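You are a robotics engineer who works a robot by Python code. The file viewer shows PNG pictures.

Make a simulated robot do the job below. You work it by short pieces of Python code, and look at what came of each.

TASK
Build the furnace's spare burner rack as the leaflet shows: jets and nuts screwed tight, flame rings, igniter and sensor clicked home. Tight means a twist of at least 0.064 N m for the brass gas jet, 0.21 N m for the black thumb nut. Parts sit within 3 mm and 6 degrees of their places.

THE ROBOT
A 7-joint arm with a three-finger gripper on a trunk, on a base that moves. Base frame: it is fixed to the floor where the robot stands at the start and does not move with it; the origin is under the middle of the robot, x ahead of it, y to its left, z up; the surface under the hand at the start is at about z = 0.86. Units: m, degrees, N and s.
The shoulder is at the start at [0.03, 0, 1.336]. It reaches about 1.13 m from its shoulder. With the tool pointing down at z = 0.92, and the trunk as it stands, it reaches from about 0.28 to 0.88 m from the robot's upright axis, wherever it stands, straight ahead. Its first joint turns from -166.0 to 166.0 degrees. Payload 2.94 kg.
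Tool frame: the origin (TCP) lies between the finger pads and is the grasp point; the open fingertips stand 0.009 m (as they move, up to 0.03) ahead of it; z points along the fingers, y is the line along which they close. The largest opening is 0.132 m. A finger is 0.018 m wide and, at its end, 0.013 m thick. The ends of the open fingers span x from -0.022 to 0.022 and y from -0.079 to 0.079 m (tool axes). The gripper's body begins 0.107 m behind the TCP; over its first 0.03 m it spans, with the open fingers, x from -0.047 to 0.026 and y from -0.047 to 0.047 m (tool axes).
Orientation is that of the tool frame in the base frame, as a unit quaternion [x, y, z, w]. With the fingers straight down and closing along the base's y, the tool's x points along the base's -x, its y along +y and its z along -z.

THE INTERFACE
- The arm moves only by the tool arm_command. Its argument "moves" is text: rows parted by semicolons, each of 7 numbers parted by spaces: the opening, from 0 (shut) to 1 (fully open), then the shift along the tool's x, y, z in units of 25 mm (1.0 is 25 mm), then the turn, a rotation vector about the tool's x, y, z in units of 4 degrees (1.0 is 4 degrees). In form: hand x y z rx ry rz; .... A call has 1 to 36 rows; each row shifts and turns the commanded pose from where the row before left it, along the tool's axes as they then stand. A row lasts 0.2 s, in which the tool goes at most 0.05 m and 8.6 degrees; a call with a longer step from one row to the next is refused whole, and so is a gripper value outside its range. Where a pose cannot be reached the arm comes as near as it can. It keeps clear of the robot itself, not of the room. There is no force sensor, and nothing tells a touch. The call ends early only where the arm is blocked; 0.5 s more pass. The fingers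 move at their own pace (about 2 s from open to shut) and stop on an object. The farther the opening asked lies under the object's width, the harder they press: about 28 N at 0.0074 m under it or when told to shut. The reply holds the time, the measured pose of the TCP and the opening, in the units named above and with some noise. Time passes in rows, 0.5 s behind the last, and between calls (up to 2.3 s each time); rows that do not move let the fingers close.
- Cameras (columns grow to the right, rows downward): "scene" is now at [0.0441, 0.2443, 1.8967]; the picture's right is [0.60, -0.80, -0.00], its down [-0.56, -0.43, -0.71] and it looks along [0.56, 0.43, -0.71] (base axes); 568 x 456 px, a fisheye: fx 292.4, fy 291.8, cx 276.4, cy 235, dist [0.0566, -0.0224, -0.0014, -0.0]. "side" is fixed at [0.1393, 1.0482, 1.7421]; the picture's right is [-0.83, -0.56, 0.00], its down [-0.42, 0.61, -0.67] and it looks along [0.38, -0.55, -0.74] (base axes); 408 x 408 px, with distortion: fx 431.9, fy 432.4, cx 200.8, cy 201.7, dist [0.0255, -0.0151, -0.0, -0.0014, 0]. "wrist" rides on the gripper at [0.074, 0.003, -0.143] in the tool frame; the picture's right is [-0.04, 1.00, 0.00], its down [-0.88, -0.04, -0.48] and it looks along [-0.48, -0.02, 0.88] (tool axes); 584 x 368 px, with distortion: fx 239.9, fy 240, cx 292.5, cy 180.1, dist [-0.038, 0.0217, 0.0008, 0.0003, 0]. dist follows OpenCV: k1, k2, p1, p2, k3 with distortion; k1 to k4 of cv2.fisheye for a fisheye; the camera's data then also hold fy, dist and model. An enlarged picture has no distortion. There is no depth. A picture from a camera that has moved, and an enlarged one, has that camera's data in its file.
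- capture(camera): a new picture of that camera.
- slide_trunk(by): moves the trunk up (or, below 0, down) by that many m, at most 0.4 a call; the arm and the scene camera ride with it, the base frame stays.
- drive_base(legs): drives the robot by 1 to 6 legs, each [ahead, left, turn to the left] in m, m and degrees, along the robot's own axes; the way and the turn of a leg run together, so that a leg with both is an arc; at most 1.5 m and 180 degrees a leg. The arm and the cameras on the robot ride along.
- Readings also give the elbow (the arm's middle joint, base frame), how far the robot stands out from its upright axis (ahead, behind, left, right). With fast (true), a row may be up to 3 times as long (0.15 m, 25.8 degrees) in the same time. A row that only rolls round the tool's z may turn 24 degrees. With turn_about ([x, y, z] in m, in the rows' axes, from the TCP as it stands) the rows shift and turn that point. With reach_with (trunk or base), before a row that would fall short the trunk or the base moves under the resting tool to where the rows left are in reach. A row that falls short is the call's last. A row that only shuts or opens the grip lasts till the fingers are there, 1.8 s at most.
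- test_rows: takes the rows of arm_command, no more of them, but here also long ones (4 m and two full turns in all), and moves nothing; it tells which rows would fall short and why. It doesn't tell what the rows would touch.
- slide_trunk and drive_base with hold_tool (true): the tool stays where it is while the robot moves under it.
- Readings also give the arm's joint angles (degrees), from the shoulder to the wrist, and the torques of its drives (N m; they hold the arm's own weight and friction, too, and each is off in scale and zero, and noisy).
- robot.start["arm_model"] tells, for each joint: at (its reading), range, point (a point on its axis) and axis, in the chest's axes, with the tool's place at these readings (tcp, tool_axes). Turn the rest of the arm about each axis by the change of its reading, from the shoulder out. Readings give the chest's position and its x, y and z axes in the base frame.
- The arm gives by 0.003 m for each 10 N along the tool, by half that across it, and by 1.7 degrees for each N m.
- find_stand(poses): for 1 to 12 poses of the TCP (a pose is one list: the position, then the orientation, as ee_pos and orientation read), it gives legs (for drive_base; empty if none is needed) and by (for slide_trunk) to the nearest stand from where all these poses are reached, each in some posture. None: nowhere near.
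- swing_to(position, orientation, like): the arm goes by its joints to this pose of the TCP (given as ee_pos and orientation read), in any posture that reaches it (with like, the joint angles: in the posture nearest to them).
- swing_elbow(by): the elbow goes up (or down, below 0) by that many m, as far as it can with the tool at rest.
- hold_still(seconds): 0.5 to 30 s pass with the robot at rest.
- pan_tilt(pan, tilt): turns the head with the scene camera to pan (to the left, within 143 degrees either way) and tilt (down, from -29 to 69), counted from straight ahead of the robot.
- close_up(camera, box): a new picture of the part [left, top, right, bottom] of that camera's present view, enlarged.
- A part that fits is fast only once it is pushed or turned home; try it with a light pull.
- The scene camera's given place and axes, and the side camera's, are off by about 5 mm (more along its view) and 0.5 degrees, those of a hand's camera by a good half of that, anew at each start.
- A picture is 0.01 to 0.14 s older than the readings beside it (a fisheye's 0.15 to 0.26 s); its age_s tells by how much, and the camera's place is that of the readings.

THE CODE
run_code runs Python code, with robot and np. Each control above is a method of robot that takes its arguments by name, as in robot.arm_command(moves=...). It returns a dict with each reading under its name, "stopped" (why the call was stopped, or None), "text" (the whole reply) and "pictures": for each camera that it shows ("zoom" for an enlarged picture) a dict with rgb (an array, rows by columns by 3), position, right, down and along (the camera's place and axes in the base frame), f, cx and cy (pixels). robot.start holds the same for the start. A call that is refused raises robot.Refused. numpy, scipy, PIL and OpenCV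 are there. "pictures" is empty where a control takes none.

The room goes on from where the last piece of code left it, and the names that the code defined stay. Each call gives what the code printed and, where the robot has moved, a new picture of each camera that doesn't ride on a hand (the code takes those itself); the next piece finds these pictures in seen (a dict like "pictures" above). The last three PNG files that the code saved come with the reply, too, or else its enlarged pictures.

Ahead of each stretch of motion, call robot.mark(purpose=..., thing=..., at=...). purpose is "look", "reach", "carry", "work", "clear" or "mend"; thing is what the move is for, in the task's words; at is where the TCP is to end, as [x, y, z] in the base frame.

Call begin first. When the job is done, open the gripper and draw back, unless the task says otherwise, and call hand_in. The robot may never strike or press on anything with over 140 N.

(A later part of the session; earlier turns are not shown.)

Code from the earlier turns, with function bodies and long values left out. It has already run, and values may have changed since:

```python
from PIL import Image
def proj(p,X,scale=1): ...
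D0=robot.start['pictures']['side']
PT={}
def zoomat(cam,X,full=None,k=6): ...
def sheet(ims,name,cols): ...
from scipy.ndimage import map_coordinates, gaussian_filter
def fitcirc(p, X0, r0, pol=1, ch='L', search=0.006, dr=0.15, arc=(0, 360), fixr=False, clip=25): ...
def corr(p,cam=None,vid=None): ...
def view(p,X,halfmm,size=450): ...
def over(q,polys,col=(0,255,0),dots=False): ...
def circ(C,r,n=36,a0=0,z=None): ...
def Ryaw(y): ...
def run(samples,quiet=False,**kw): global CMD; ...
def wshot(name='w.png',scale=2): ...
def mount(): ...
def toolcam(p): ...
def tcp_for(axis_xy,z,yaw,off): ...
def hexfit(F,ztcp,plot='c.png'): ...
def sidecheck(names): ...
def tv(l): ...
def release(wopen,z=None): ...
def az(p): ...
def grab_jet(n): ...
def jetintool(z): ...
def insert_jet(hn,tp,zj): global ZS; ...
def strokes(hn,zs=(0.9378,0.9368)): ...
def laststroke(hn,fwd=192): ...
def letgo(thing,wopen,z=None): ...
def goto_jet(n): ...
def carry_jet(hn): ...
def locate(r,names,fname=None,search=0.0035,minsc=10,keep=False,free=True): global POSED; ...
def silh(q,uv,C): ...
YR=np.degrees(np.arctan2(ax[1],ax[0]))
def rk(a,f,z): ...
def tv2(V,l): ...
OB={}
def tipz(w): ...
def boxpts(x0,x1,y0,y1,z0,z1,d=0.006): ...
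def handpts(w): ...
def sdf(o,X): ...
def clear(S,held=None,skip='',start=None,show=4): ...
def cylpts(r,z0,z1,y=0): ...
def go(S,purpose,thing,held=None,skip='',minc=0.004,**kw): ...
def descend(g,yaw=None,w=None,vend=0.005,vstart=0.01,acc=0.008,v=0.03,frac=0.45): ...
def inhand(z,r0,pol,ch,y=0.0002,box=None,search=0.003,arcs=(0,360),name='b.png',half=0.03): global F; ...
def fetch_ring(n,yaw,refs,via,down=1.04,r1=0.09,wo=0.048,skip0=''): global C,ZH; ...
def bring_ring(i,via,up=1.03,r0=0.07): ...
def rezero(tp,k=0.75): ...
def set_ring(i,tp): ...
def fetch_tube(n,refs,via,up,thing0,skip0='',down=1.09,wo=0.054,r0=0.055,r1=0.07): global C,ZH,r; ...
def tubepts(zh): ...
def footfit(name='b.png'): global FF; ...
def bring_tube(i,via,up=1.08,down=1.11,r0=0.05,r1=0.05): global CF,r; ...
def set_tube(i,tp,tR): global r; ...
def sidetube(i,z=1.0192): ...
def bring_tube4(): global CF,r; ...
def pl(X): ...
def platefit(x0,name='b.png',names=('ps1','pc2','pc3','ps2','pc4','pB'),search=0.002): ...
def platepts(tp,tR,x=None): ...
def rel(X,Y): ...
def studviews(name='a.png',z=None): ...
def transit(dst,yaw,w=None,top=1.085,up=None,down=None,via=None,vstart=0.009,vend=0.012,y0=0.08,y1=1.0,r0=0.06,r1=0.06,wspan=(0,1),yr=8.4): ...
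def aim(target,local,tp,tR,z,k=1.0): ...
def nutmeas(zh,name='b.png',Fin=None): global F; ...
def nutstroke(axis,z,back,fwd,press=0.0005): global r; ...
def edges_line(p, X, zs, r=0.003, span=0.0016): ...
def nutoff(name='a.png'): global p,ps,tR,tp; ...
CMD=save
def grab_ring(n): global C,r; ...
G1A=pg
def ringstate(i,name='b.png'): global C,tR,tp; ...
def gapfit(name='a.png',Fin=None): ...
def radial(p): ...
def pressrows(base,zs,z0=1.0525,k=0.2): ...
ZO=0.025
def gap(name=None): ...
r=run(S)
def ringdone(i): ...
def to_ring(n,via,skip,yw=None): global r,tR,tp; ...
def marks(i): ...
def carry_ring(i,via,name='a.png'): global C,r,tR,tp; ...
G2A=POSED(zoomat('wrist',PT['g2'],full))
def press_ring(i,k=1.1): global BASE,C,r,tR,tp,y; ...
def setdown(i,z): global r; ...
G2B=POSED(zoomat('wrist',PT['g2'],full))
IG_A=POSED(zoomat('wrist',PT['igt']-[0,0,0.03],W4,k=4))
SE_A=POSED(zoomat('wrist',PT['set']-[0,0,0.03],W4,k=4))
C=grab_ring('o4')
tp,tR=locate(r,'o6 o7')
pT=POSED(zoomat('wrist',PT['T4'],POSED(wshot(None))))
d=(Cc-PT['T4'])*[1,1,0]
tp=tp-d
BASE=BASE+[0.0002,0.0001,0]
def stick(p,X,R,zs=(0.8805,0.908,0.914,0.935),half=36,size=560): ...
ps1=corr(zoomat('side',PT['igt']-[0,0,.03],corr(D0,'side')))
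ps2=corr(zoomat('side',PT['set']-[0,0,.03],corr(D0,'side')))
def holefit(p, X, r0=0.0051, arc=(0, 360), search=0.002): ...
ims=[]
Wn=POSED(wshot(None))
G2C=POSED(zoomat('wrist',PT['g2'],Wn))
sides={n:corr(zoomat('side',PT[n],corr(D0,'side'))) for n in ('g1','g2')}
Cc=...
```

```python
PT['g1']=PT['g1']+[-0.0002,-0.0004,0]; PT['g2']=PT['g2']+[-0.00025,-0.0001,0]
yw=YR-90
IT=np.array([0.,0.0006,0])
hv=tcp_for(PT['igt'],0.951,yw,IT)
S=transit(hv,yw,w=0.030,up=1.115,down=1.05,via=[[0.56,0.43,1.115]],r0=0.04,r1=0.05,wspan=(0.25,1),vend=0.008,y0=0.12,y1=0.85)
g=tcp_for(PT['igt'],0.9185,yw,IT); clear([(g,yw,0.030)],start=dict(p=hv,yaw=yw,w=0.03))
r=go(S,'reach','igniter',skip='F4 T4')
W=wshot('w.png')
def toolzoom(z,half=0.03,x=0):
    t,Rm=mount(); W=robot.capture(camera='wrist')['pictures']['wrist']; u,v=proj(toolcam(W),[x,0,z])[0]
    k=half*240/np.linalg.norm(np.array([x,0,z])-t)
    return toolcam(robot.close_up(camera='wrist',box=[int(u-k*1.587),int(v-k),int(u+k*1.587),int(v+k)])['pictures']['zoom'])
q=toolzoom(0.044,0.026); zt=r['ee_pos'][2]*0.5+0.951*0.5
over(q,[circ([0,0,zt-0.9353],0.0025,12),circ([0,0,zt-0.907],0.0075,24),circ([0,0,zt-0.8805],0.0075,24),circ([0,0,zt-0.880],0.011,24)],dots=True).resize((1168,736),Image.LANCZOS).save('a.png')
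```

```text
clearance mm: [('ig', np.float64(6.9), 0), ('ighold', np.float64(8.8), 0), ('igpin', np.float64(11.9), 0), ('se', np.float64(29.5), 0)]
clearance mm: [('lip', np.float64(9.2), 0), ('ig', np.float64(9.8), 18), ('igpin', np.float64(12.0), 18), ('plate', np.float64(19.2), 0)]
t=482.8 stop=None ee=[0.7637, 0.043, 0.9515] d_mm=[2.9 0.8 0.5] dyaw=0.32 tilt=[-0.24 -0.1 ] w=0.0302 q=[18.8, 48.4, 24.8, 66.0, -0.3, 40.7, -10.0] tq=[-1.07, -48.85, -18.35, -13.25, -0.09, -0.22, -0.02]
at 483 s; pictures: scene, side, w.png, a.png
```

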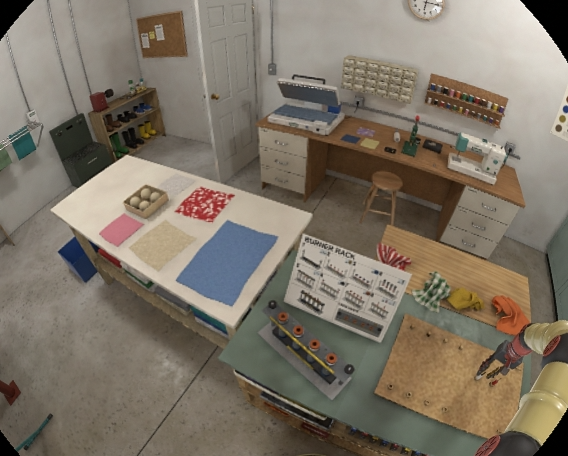

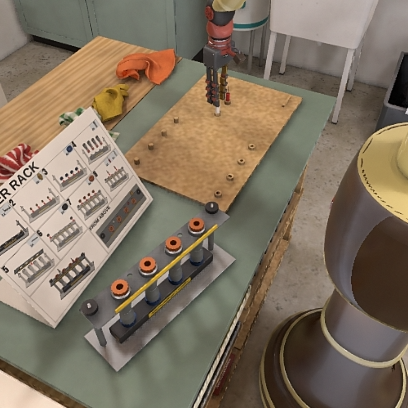

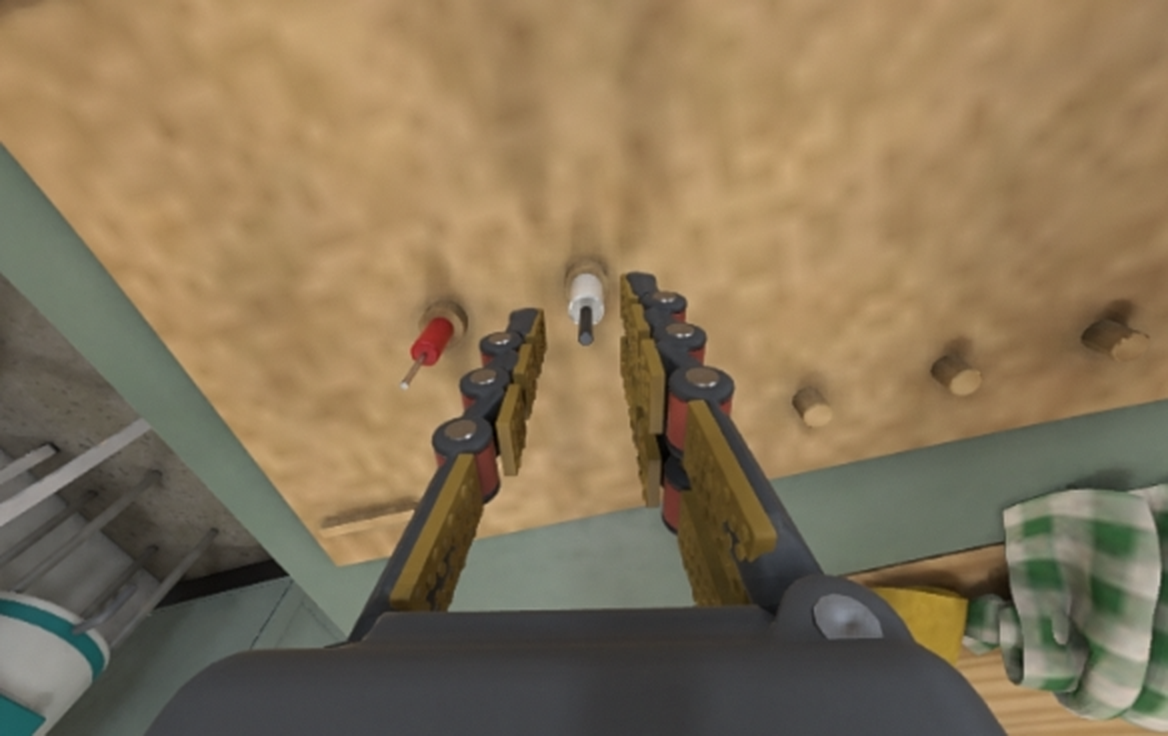

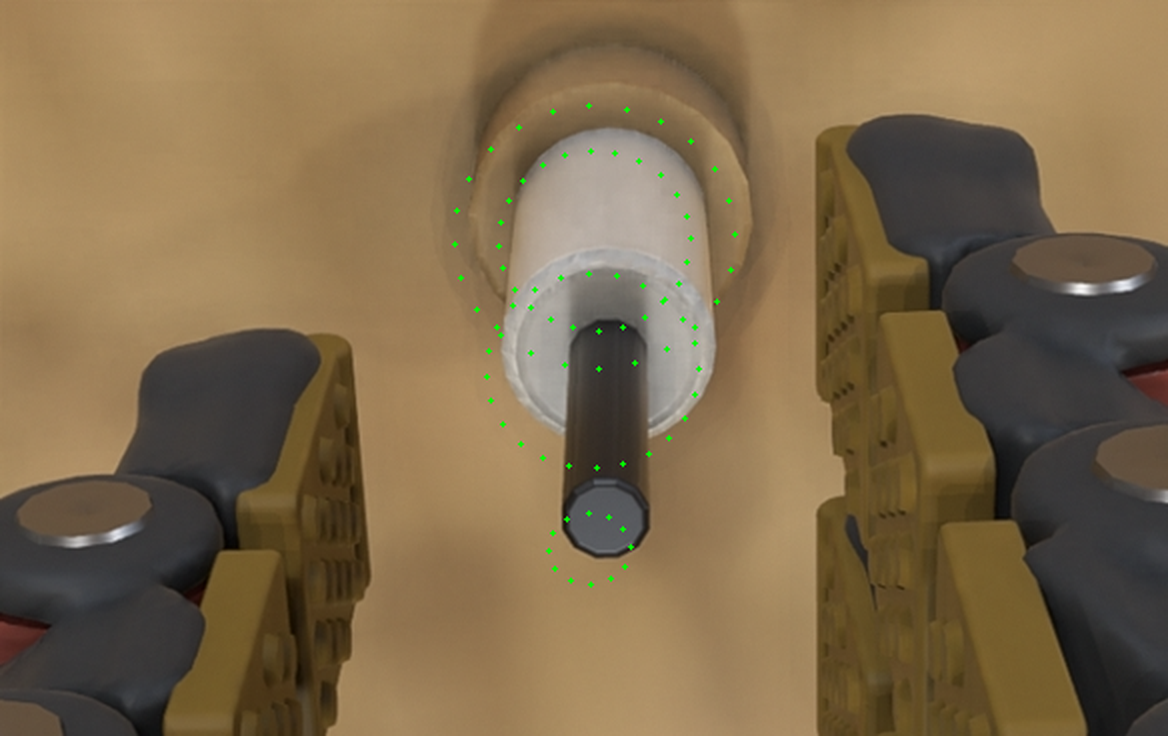

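```python
def edgemap(q,s=1.0,k=4.0):
    g=gaussian_filter(q['rgb'].astype(float),(s,s,0)); return np.tanh(np.sqrt(sum(np.gradient(g[...,c],axis=a)**2 for c in range(3) for a in (0,1)))/k)
def arcfit(q,G,X,r0,arc,search=0.003,step=0.00005):
    th=np.radians(np.concatenate([np.linspace(a,b,max(4,int((b-a)/6))) for a,b in arc])); U=np.c_[np.cos(th),np.sin(th),0*th]; best=(0,)
    gx=np.arange(-search,search+1e-9,step); D=np.stack(np.meshgrid(gx,gx),-1).reshape(-1,2); Cs=np.array(X)+np.c_[D,0*D[:,0]]
    for rr in np.atleast_1d(r0):
        uv=proj(q,(Cs[:,None,:]+U*rr).reshape(-1,3)); s=map_coordinates(G,uv[:,::-1].T,order=1).reshape(len(Cs),-1).mean(1); k=s.argmax()
        if s[k]>best[0]: best=(s[k],Cs[k],rr)
    return best[1],best[2],best[0]
def stickfit(q,zb,R,rp,x0=(0,0.0006),name='a.png',search=0.003,bottom=True):
    """zb: tool z of the body's underside"""
    G=edgemap(q,k=12.); out={}
    out['pin']=arcfit(q,G,[*x0,zb-0.0545],rp,[(0,360)],search)
    G=edgemap(q,k=8.)
    out['top']=arcfit(q,G,[*out['pin'][0][:2],zb-0.0265],R,[(60,150),(210,300)],0.0012)
    if bottom: out['bottom']=arcfit(q,G,[*out['pin'][0][:2],zb],R,[(-75,75)],0.0015)
    print({k:((v[0]*1e3).round(2).tolist(),round(v[1]*1e3,2),round(v[2],2)) for k,v in out.items()})
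    over(q,[circ(v[0],v[1],30) for v in out.values()],dots=True).resize((1168,736),Image.LANCZOS).save(name)
    return out
o=stickfit(q,zt-0.8805,0.0075,0.00265,x0=(0.002,0.001))
```

```text
{'pin': ([2.15, 1.3, 16.25], np.float64(2.65), np.float64(0.85)), 'top': ([2.0, 1.15, 44.25], np.float64(7.5), np.float64(0.97)), 'bottom': ([1.8, 1.25, 70.75], np.float64(7.5), np.float64(0.99))}
at 483 s; pictures: a.png
```

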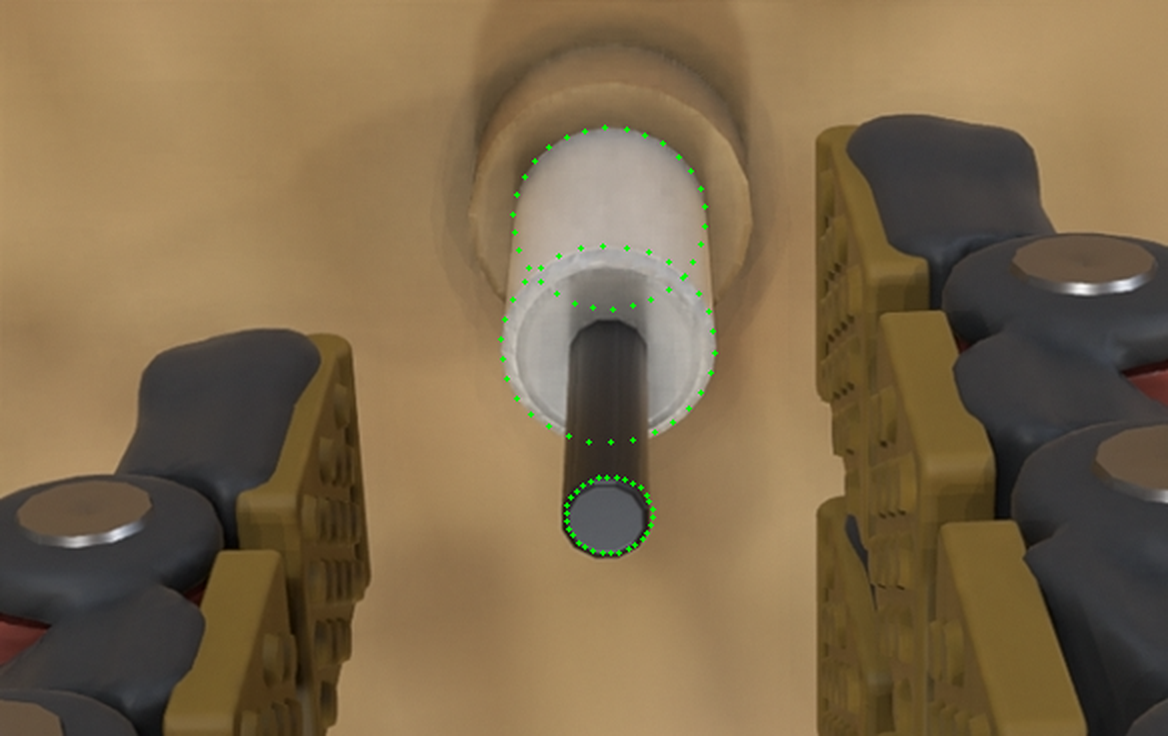

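```python
e=np.array([0.00195,0.0012,0])-IT
g=CMD['p']+Ryaw(yw)@e*0.95; g[2]=0.9185
S=descend(g); S+=[(g,yw,CMD['w']),(g,yw,0.0)]
r=go(S,'reach','igniter',skip='ig igpin')
ZB=0.038
q=toolzoom(0.012,0.026); o=stickfit(q,ZB,0.0075,0.0026)
p_=corr(zoomat('side',PT['igt']-[0,0,.03],corr(D0,'side'))); Image.fromarray(view(p_,PT['igt']-[0,0,.035],45,700)['rgb']).save('b.png')
```

```text
clearance mm: [('ighold', np.float64(9.0), 3), ('se', np.float64(30.5), 2), ('sepin', np.float64(34.4), 0), ('sehold', np.float64(35.4), 3)]
t=485.4 stop=None ee=[0.7613, 0.0441, 0.9184] d_mm=[ 2.2  1.1 -0.1] dyaw=0.44 tilt=[0.12 0.11] w=0.0138 q=[18.9, 51.0, 25.5, 64.9, 0.2, 38.2, -10.5] tq=[-1.77, -49.72, -18.78, -11.3, 0.21, -0.03, -0.04]
{'pin': ([-0.65, 0.35, -16.5], np.float64(2.6), np.float64(0.93)), 'top': ([-0.25, 0.25, 11.5], np.float64(7.5), np.float64(0.81)), 'bottom': ([0.05, 0.2, 38.0], np.float64(7.5), np.float64(0.94))}
at 485 s; pictures: scene, side, a.png, b.png
```

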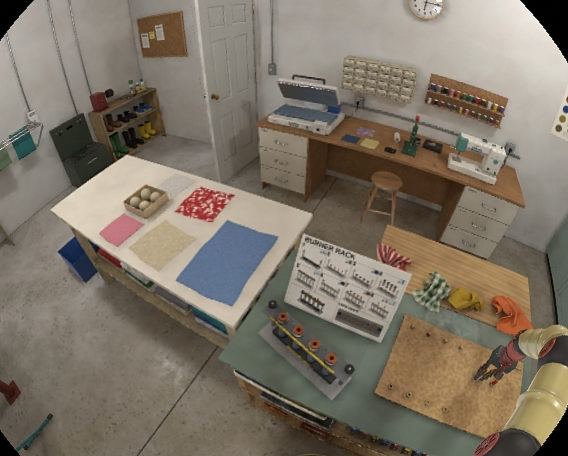

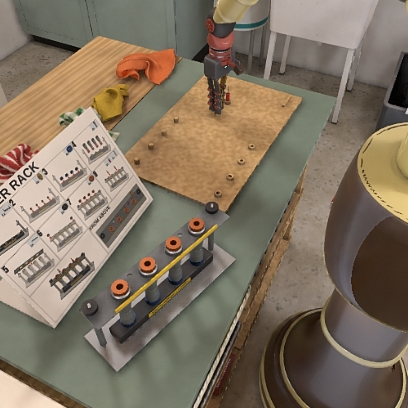

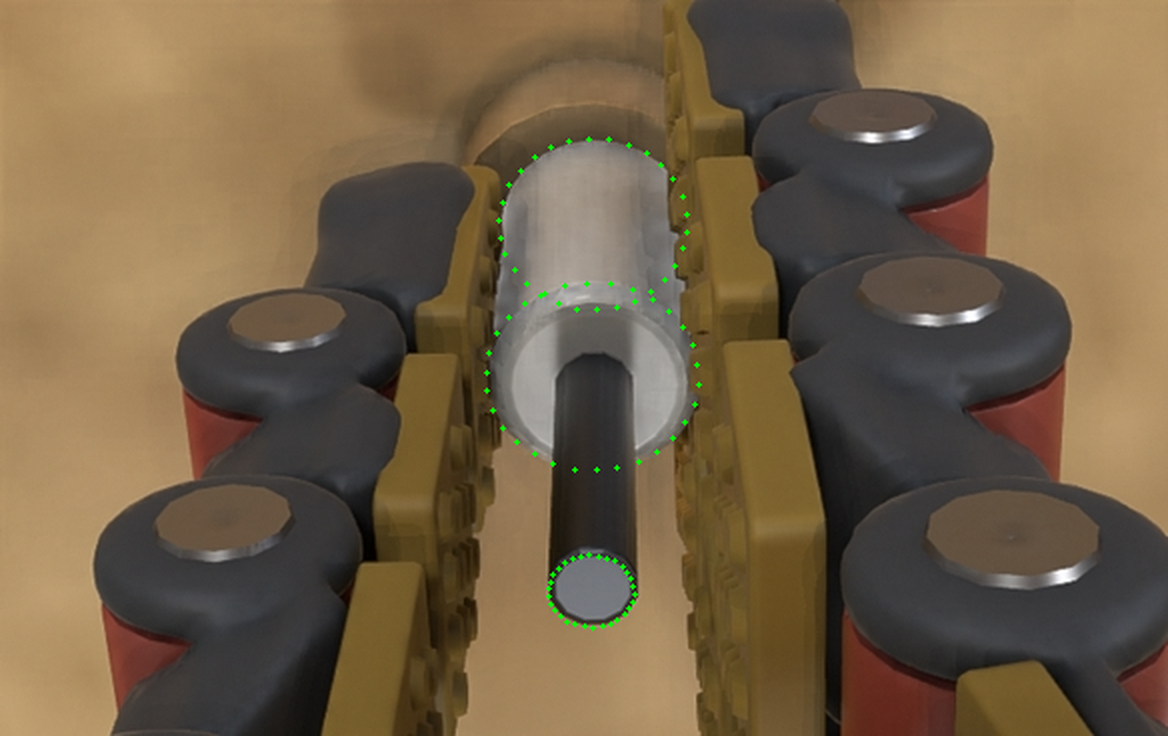

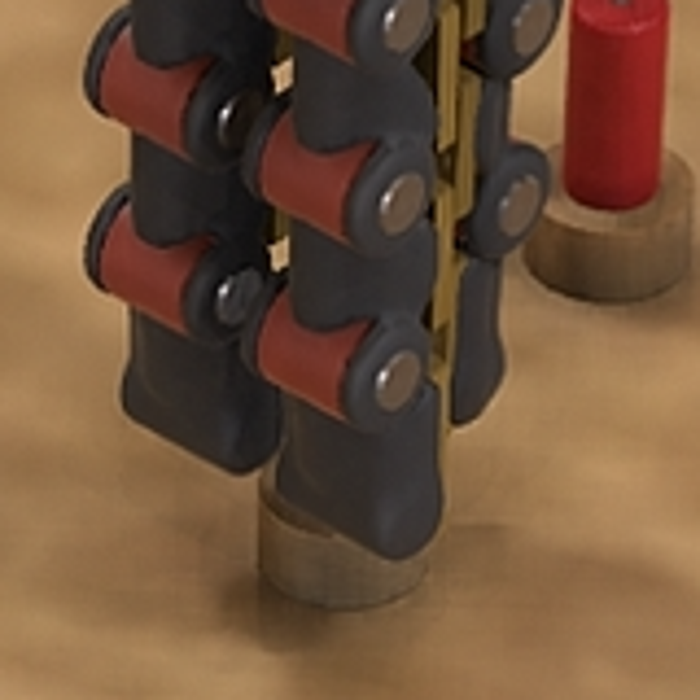

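```python
for k in ('ig','igpin'): OB.pop(k,None)
IG=(0.0138,np.vstack([cylpts(0.0075,0.0115,0.038),cylpts(0.005,0.038,0.0495)]))
yw=YR-180
hv=tcp_for(PT['g1'],1.070,yw,np.array([0.0001,0.0002,0]))+[0,-0.0006,0]
S=transit(hv,yw,up=1.06,down=1.125,via=[[0.575,0.47,1.125]],r0=0.07,r1=0.035,vstart=0.005,vend=0.006,y0=0.14,y1=0.88)
for s in S[:4]+S[-4:]: print(np.round(s[0],4),round(s[1],1))
r=go(S,'carry','igniter',held=IG,skip='ighold',minc=0.005)
tp,tR=locate(r,'o5 o6 o7 o8',fname='c.png')
q=toolzoom(0.022,0.030); o=stickfit(q,ZB,0.0075,0.0026)
p_=corr(zoomat('side',PT['g1']+[0,0,.015],corr(D0,'side'))); Image.fromarray(view(p_,PT['g1']+[0,0,.015],35,700)['rgb']).save('b.png')
```

```text
[0.7591 0.043  0.9293] -8.8
[0.7591 0.043  0.9518] -8.8
[0.7591 0.043  0.986 ] -8.8
[0.7561 0.0499 1.0291] -12.9
[0.5257 0.7151 1.1246] -97.5
[0.5204 0.7411 1.105 ] -98.8
[0.52   0.7432 1.0818] -98.8
[0.52   0.7432 1.07  ] -98.8
clearance mm: [('T2', np.float64(13.2), 22), ('plate', np.float64(13.5), 22), ('F2', np.float64(14.0), 22), ('T1', np.float64(15.9), 22)]
t=491.1 stop=None ee=[0.5199, 0.7444, 1.0705] d_mm=[-0.1  1.2  0.5] dyaw=0.37 tilt=[-0.09 -0.07] w=0.0138 q=[-48.4, 29.1, 27.8, 80.4, 0.0, 42.5, 147.1] tq=[-1.11, -43.49, -18.63, -12.47, -0.13, -0.29, 0.03]
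locate ['o5', 'o7', 'o8'] tcp [0.521  0.7438 1.0699] -cmd [ 0.93  0.61 -0.09] dyaw 0.23 tilt [-0.05  0.04] res [0.04 0.23 0.17]
{'pin': ([-0.4, 0.3, -16.5], np.float64(2.6), np.float64(0.8)), 'top': ([-0.25, 0.25, 11.5], np.float64(7.5), np.float64(0.81)), 'bottom': ([-0.1, 0.25, 38.0], np.float64(7.5), np.float64(0.93))}
at 491 s; pictures: scene, side, c.png, a.png, b.png
```

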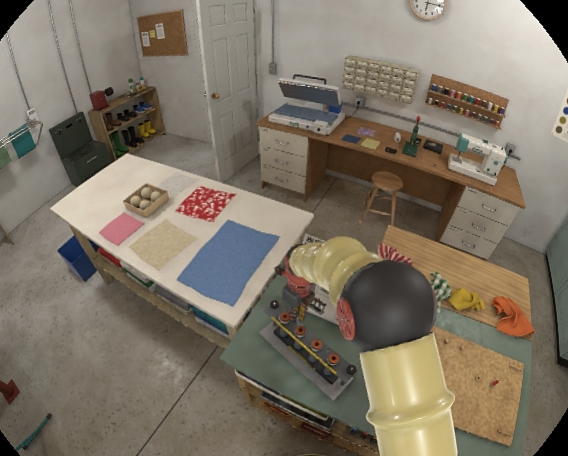

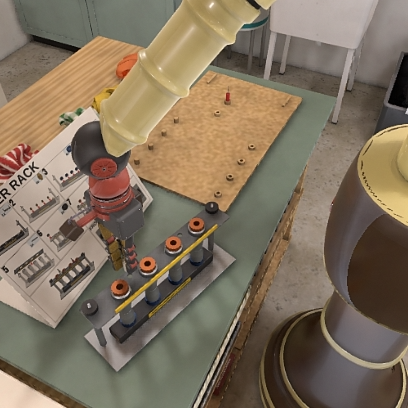

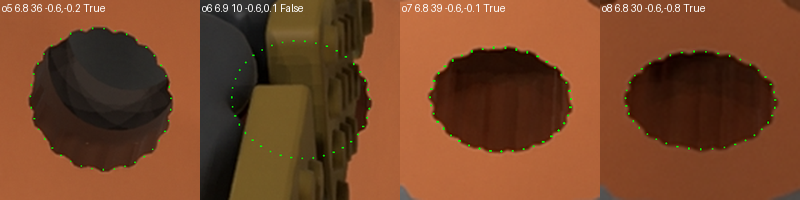

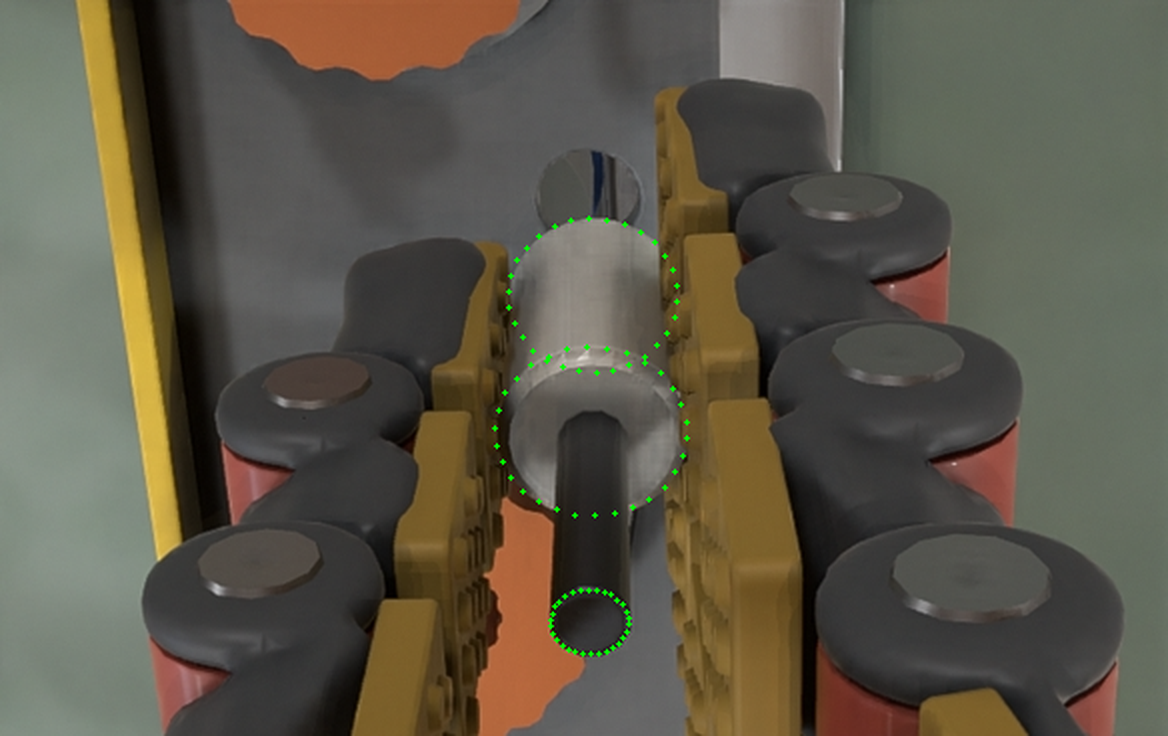

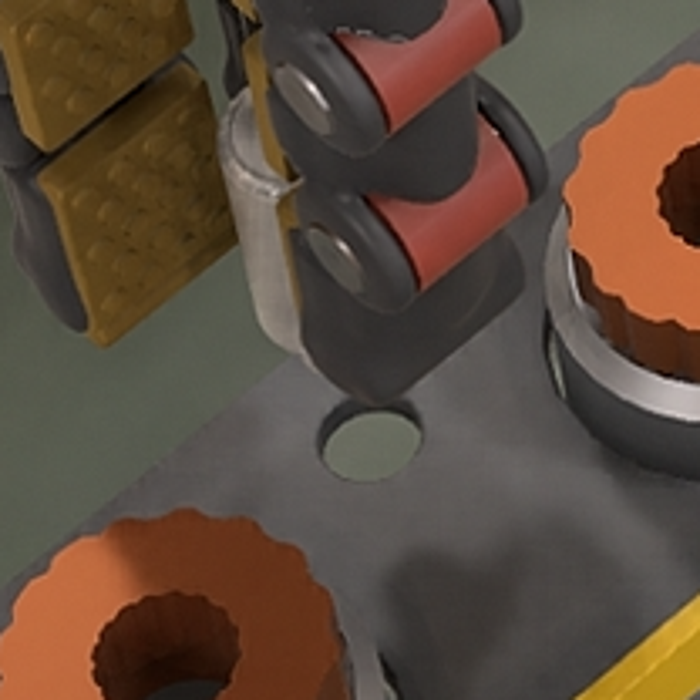

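```python
def holeintool(q,n,name='a.png',arc=(-100,100)):
    zh=tp[2]-1.008; Xp=tR.T@(PT[n]-tp)
    Cc,rr,sc=arcfit(q,edgemap(q,k=5.),[Xp[0],Xp[1],zh],0.0051,[arc],0.002)
    print('hole in tool: from landmarks',(Xp*1e3).round(2),'seen',(Cc*1e3).round(2),round(sc,2))
    over(view(q,Cc,14,700),[circ(Cc,rr,36)],dots=True).save(name); return Cc
q6=toolzoom(0.05,0.026)
Hc=holeintool(q6,'g1')
ob=o['bottom'][0]; print('hole - body, room axes',(tR@(Hc-ob)*1e3).round(2))
```

```text
hole in tool: from landmarks [-0.08 -0.66 61.91] seen [ 0.27 -0.46 61.91] 0.9
hole - body, room axes [ -0.66   0.48 -23.91]
at 491 s; pictures: a.png
```

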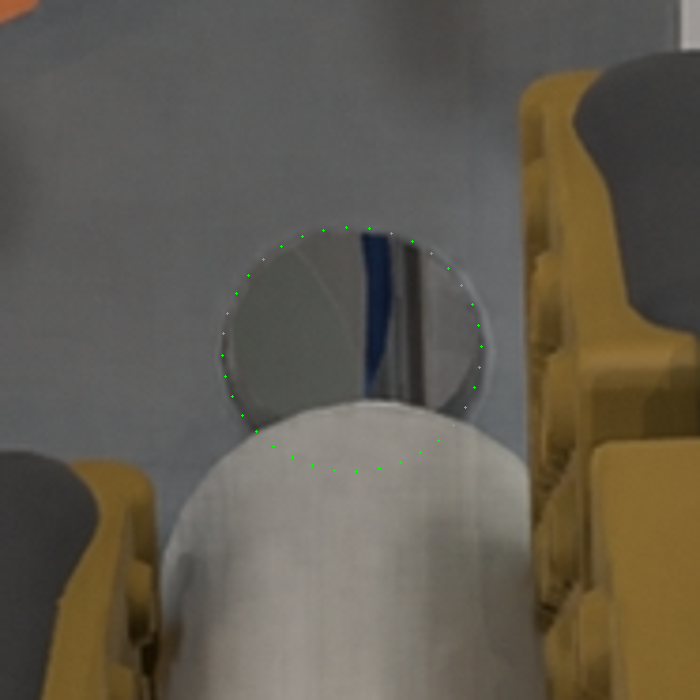

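```python
y=CMD['yaw']; a=CMD['p']+[-0.0007,0.0001,0]
S=[(np.r_[a[:2],z],y,0.) for z in (1.0655,1.0612,1.059)]
r=go(S,'carry','igniter',held=IG,skip='plate',minc=0.003)
tp,tR=locate(r,'o5 o7 o8')
q6=toolzoom(0.045,0.026); Hc=holeintool(q6,'g1',arc=(-60,60))
q=toolzoom(0.022,0.030); o=stickfit(q,ZB,0.0075,0.0026,name='c.png'); ob=o['bottom'][0]
p_=corr(zoomat('side',PT['g1']+[0,0,.01],corr(D0,'side'))); Image.fromarray(view(p_,PT['g1']+[0,0,.01],25,700)['rgb']).save('b.png')
```

```text
clearance mm: [('F2', np.float64(8.7), 2), ('T2', np.float64(10.4), 2), ('F1', np.float64(11.0), 2), ('T1', np.float64(12.6), 2)]
t=492.2 stop=None ee=[0.5193, 0.7445, 1.0599] d_mm=[-0.   1.2  0.9] dyaw=0.38 tilt=[-0.01 -0.16] w=0.0138 q=[-48.5, 29.8, 28.3, 80.3, 0.0, 41.4, 147.2] tq=[-1.09, -42.35, -18.78, -13.19, -0.11, -0.2, -0.02]
locate ['o5', 'o7', 'o8'] tcp [0.5197 0.7438 1.0585] -cmd [ 0.33  0.5  -0.46] dyaw 0.25 tilt [-0.17  0.02] res [0.04 0.21 0.18]
hole in tool: from landmarks [ 0.16  0.71 50.53] seen [ 0.26  0.76 50.54] 0.99
{'pin': ([-0.35, 0.25, -16.5], np.float64(2.6), np.float64(0.82)), 'top': ([-0.2, 0.25, 11.5], np.float64(7.5), np.float64(0.8)), 'bottom': ([-0.1, 0.2, 38.0], np.float64(7.5), np.float64(0.93))}
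at 492 s; pictures: scene, side, a.png, c.png, b.png
```

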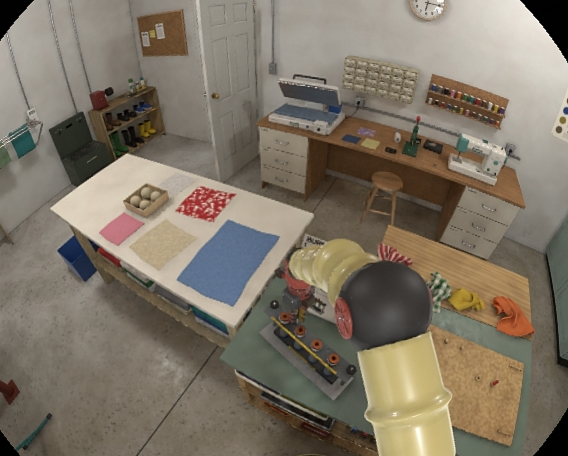

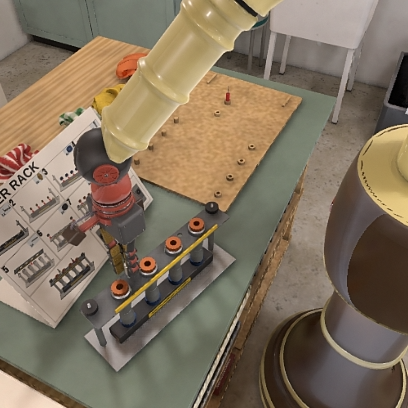

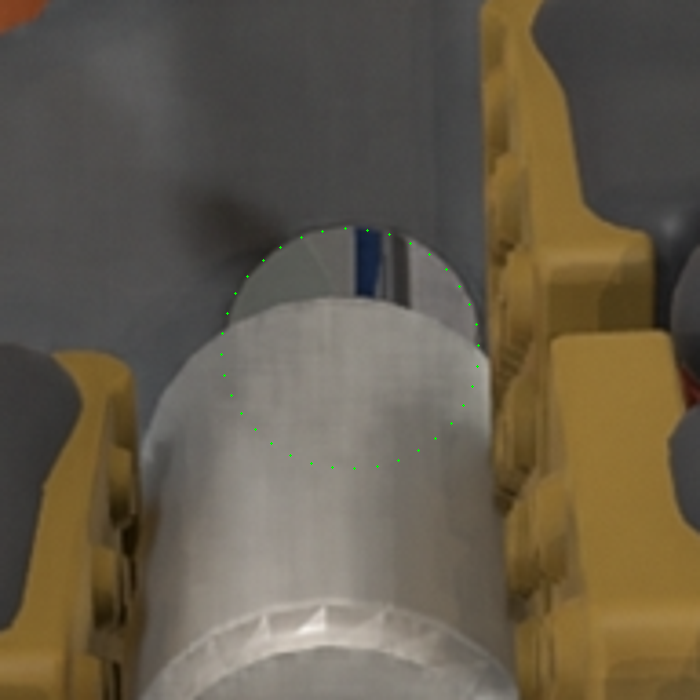

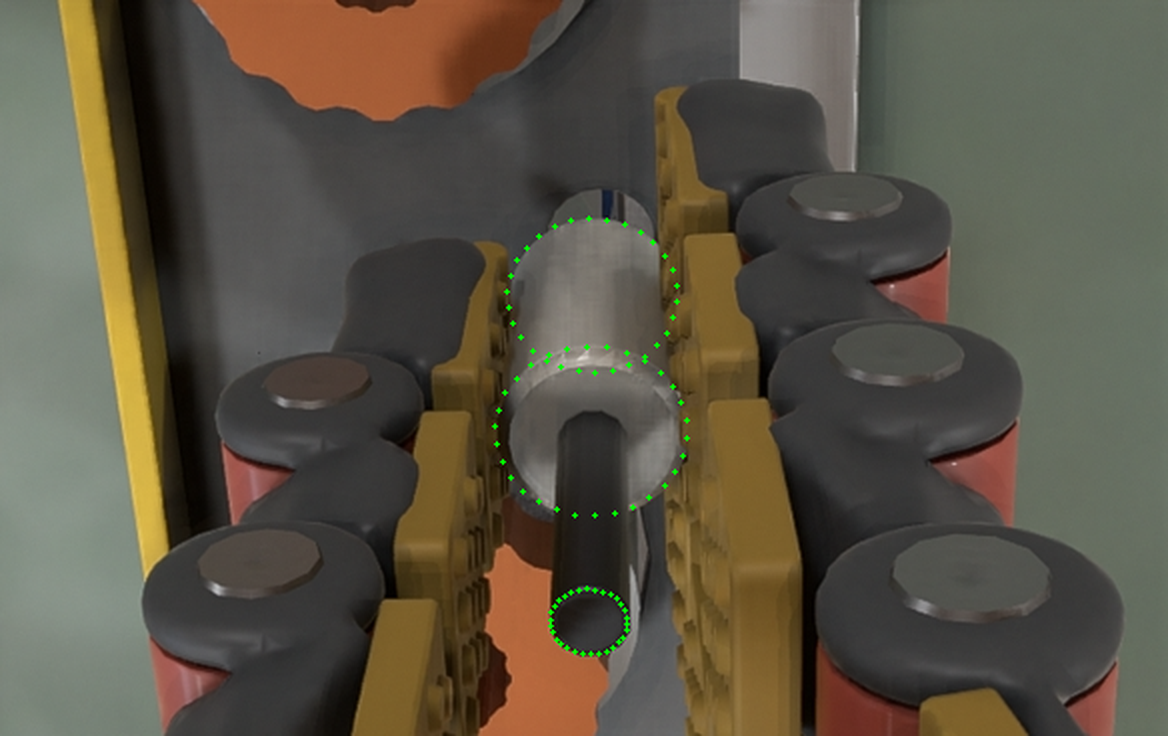

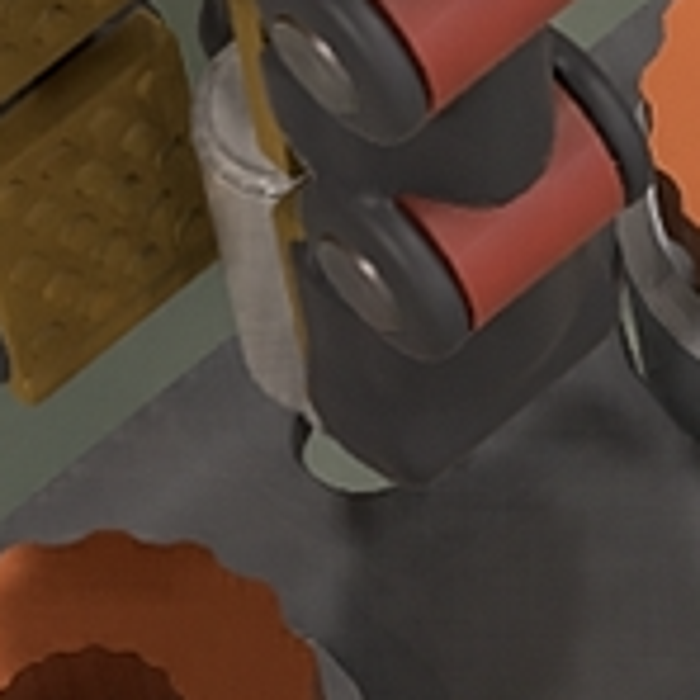

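```python
BASE=CMD['p']+[0.0003,0.0,0]
S=pressrows(BASE,(1.0565,1.053,1.0495,1.0465,1.0445),z0=1.047,k=0.17)
r=go(S,'work','igniter',held=IG,skip='plate',minc=0.003)
def stickstate(n,R,rp,names,name='b.png'):
    global tp,tR,o,q,p_
    tp,tR=locate(r,names,free=False)
    q=toolzoom(0.022,0.030); o=stickfit(q,ZB,R,rp,name='c.png'); ob=o['bottom'][0]
    print('body underside - hole',((tp+tR@ob-PT[n])*1e3).round(2))
    p_=corr(zoomat('side',PT[n]+[0,0,.01],corr(D0,'side')))
    im=over(view(p_,PT[n]+[0,0,.008],22,600),[circ(PT[n],R,36)],dots=True); im.save(name); return im
im0=stickstate('g1',0.0075,0.0026,'o5 o7 o8')
```

```text
clearance mm: [('T2', np.float64(5.2), 4), ('T1', np.float64(7.8), 3), ('F2', np.float64(8.4), 4), ('F1', np.float64(11.1), 0)]
t=493.3 stop=None ee=[0.5196, 0.7454, 1.0473] d_mm=[0.3 2.4 2.8] dyaw=0.30 tilt=[-0.01 -0.16] w=0.0138 q=[-48.5, 30.8, 28.7, 79.8, 0.0, 40.5, 147.2] tq=[-1.71, -39.46, -16.34, -12.45, -0.14, -0.55, 0.08]
locate ['o5', 'o7'] tcp [0.5205 0.7443 1.0468] -cmd [1.13 1.35 2.32] dyaw 0.28 tilt [-0.07 -0.  ] res [0.05 0.04]
{'pin': ([-0.35, 0.2, -16.5], np.float64(2.6), np.float64(0.68)), 'top': ([-0.25, 0.25, 11.5], np.float64(7.5), np.float64(0.84)), 'bottom': ([-0.05, 0.25, 38.0], np.float64(7.5), np.float64(0.91))}
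body underside - hole [0.43 0.38 0.82]
at 493 s; pictures: scene, side, c.png, b.png
```

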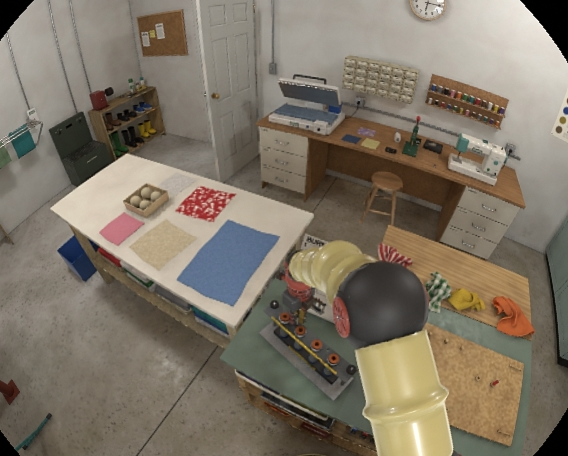

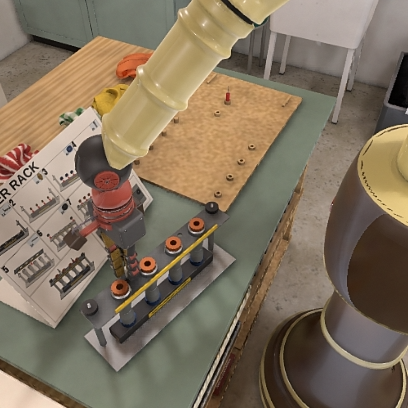

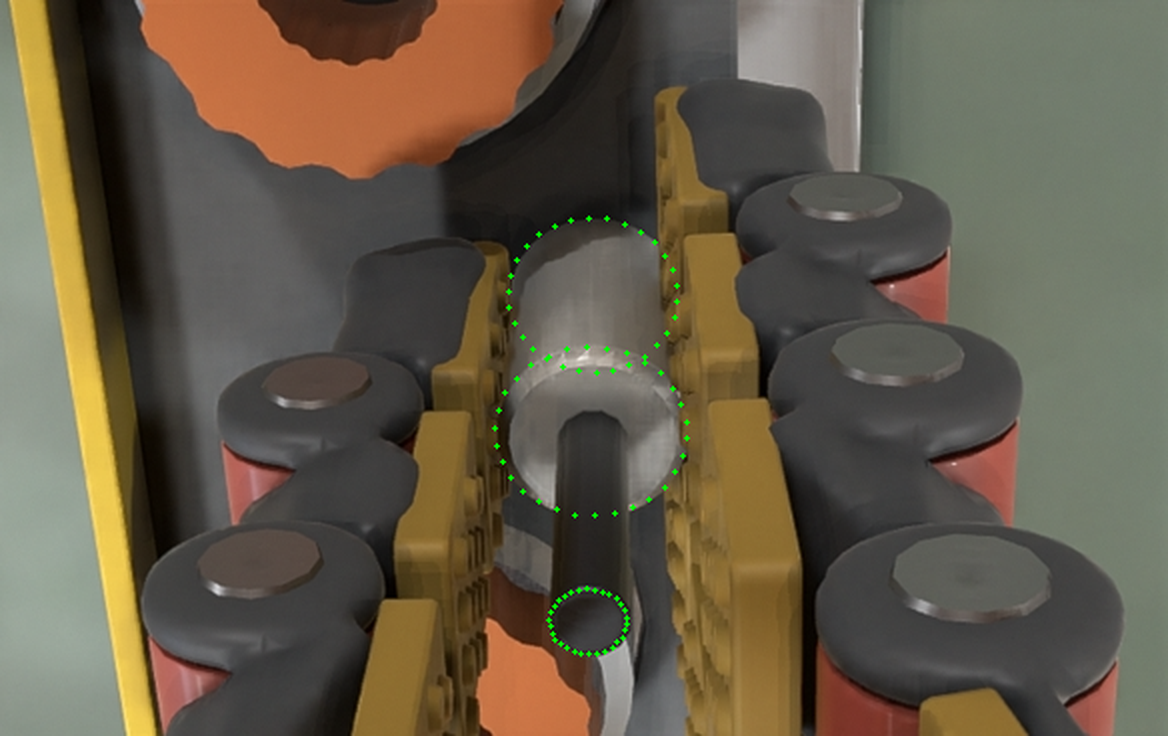

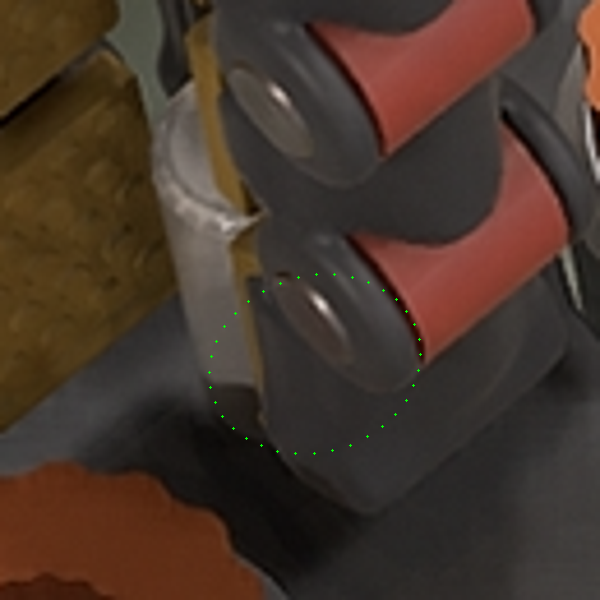

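```python
BASE=BASE+[-0.0002,-0.0002,0]
S=pressrows(BASE,(1.042,1.0395,1.0378),z0=1.047,k=0.17)
robot.mark(purpose='work',thing='igniter',at=S[-1][0].tolist()); r=run(S)
im1=stickstate('g1',0.0075,0.0026,'o5 o7 o8'); zs=tp[2]; P1=p_
S=pressrows(BASE+[0.0001,0.0002,0],(1.042,1.046,1.0485),z0=1.047,k=0.17)
robot.mark(purpose='work',thing='igniter',at=S[-1][0].tolist()); r=run(S)
im2=stickstate('g1',0.0075,0.0026,'o5 o7 o8'); P2=p_
sheet([im0,im1,im2],'a.png',3)
```

```text
t=494.1 stop=None ee=[0.5197, 0.7436, 1.0462] d_mm=[1.3 1.7 8.4] dyaw=0.37 tilt=[0. 0.] w=0.0138 q=[-48.4, 31.2, 28.7, 79.5, 0.1, 40.4, 147.1] tq=[0.21, -30.09, -12.68, -9.1, -0.18, -0.74, -0.05]
locate ['o5', 'o7'] tcp [0.5201 0.7438 1.0458] -cmd [1.76 1.89 8.  ] dyaw 0.26 tilt [0.01 0.08] res [0.02 0.01]
{'pin': ([-0.4, 0.75, -16.5], np.float64(2.6), np.float64(0.67)), 'top': ([-0.25, 0.25, 11.5], np.float64(7.5), np.float64(0.82)), 'bottom': ([-0.1, 0.2, 38.0], np.float64(7.5), np.float64(0.88))}
body underside - hole [ 0.09 -0.13 -0.2 ]
t=494.9 stop=None ee=[0.5197, 0.7436, 1.0462] d_mm=[ 0.2  0.3 -2.3] dyaw=0.30 tilt=[-0.09 -0.07] w=0.0138 q=[-48.5, 30.7, 28.8, 79.9, 0.0, 40.4, 147.2] tq=[-2.11, -46.42, -19.76, -13.61, -0.06, -0.11, -0.05]
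locate ['o5', 'o7'] tcp [0.5201 0.7439 1.0457] -cmd [ 0.61  0.58 -2.77] dyaw 0.26 tilt [-0.04 -0.08] res [0.04 0.05]
{'pin': ([-0.4, 0.75, -16.5], np.float64(2.6), np.float64(0.67)), 'top': ([-0.25, 0.25, 11.5], np.float64(7.5), np.float64(0.83)), 'bottom': ([-0.1, 0.2, 38.0], np.float64(7.5), np.float64(0.87))}
body underside - hole [ 0.05 -0.16 -0.27]
at 495 s; pictures: scene, side, c.png, b.png, a.png
```

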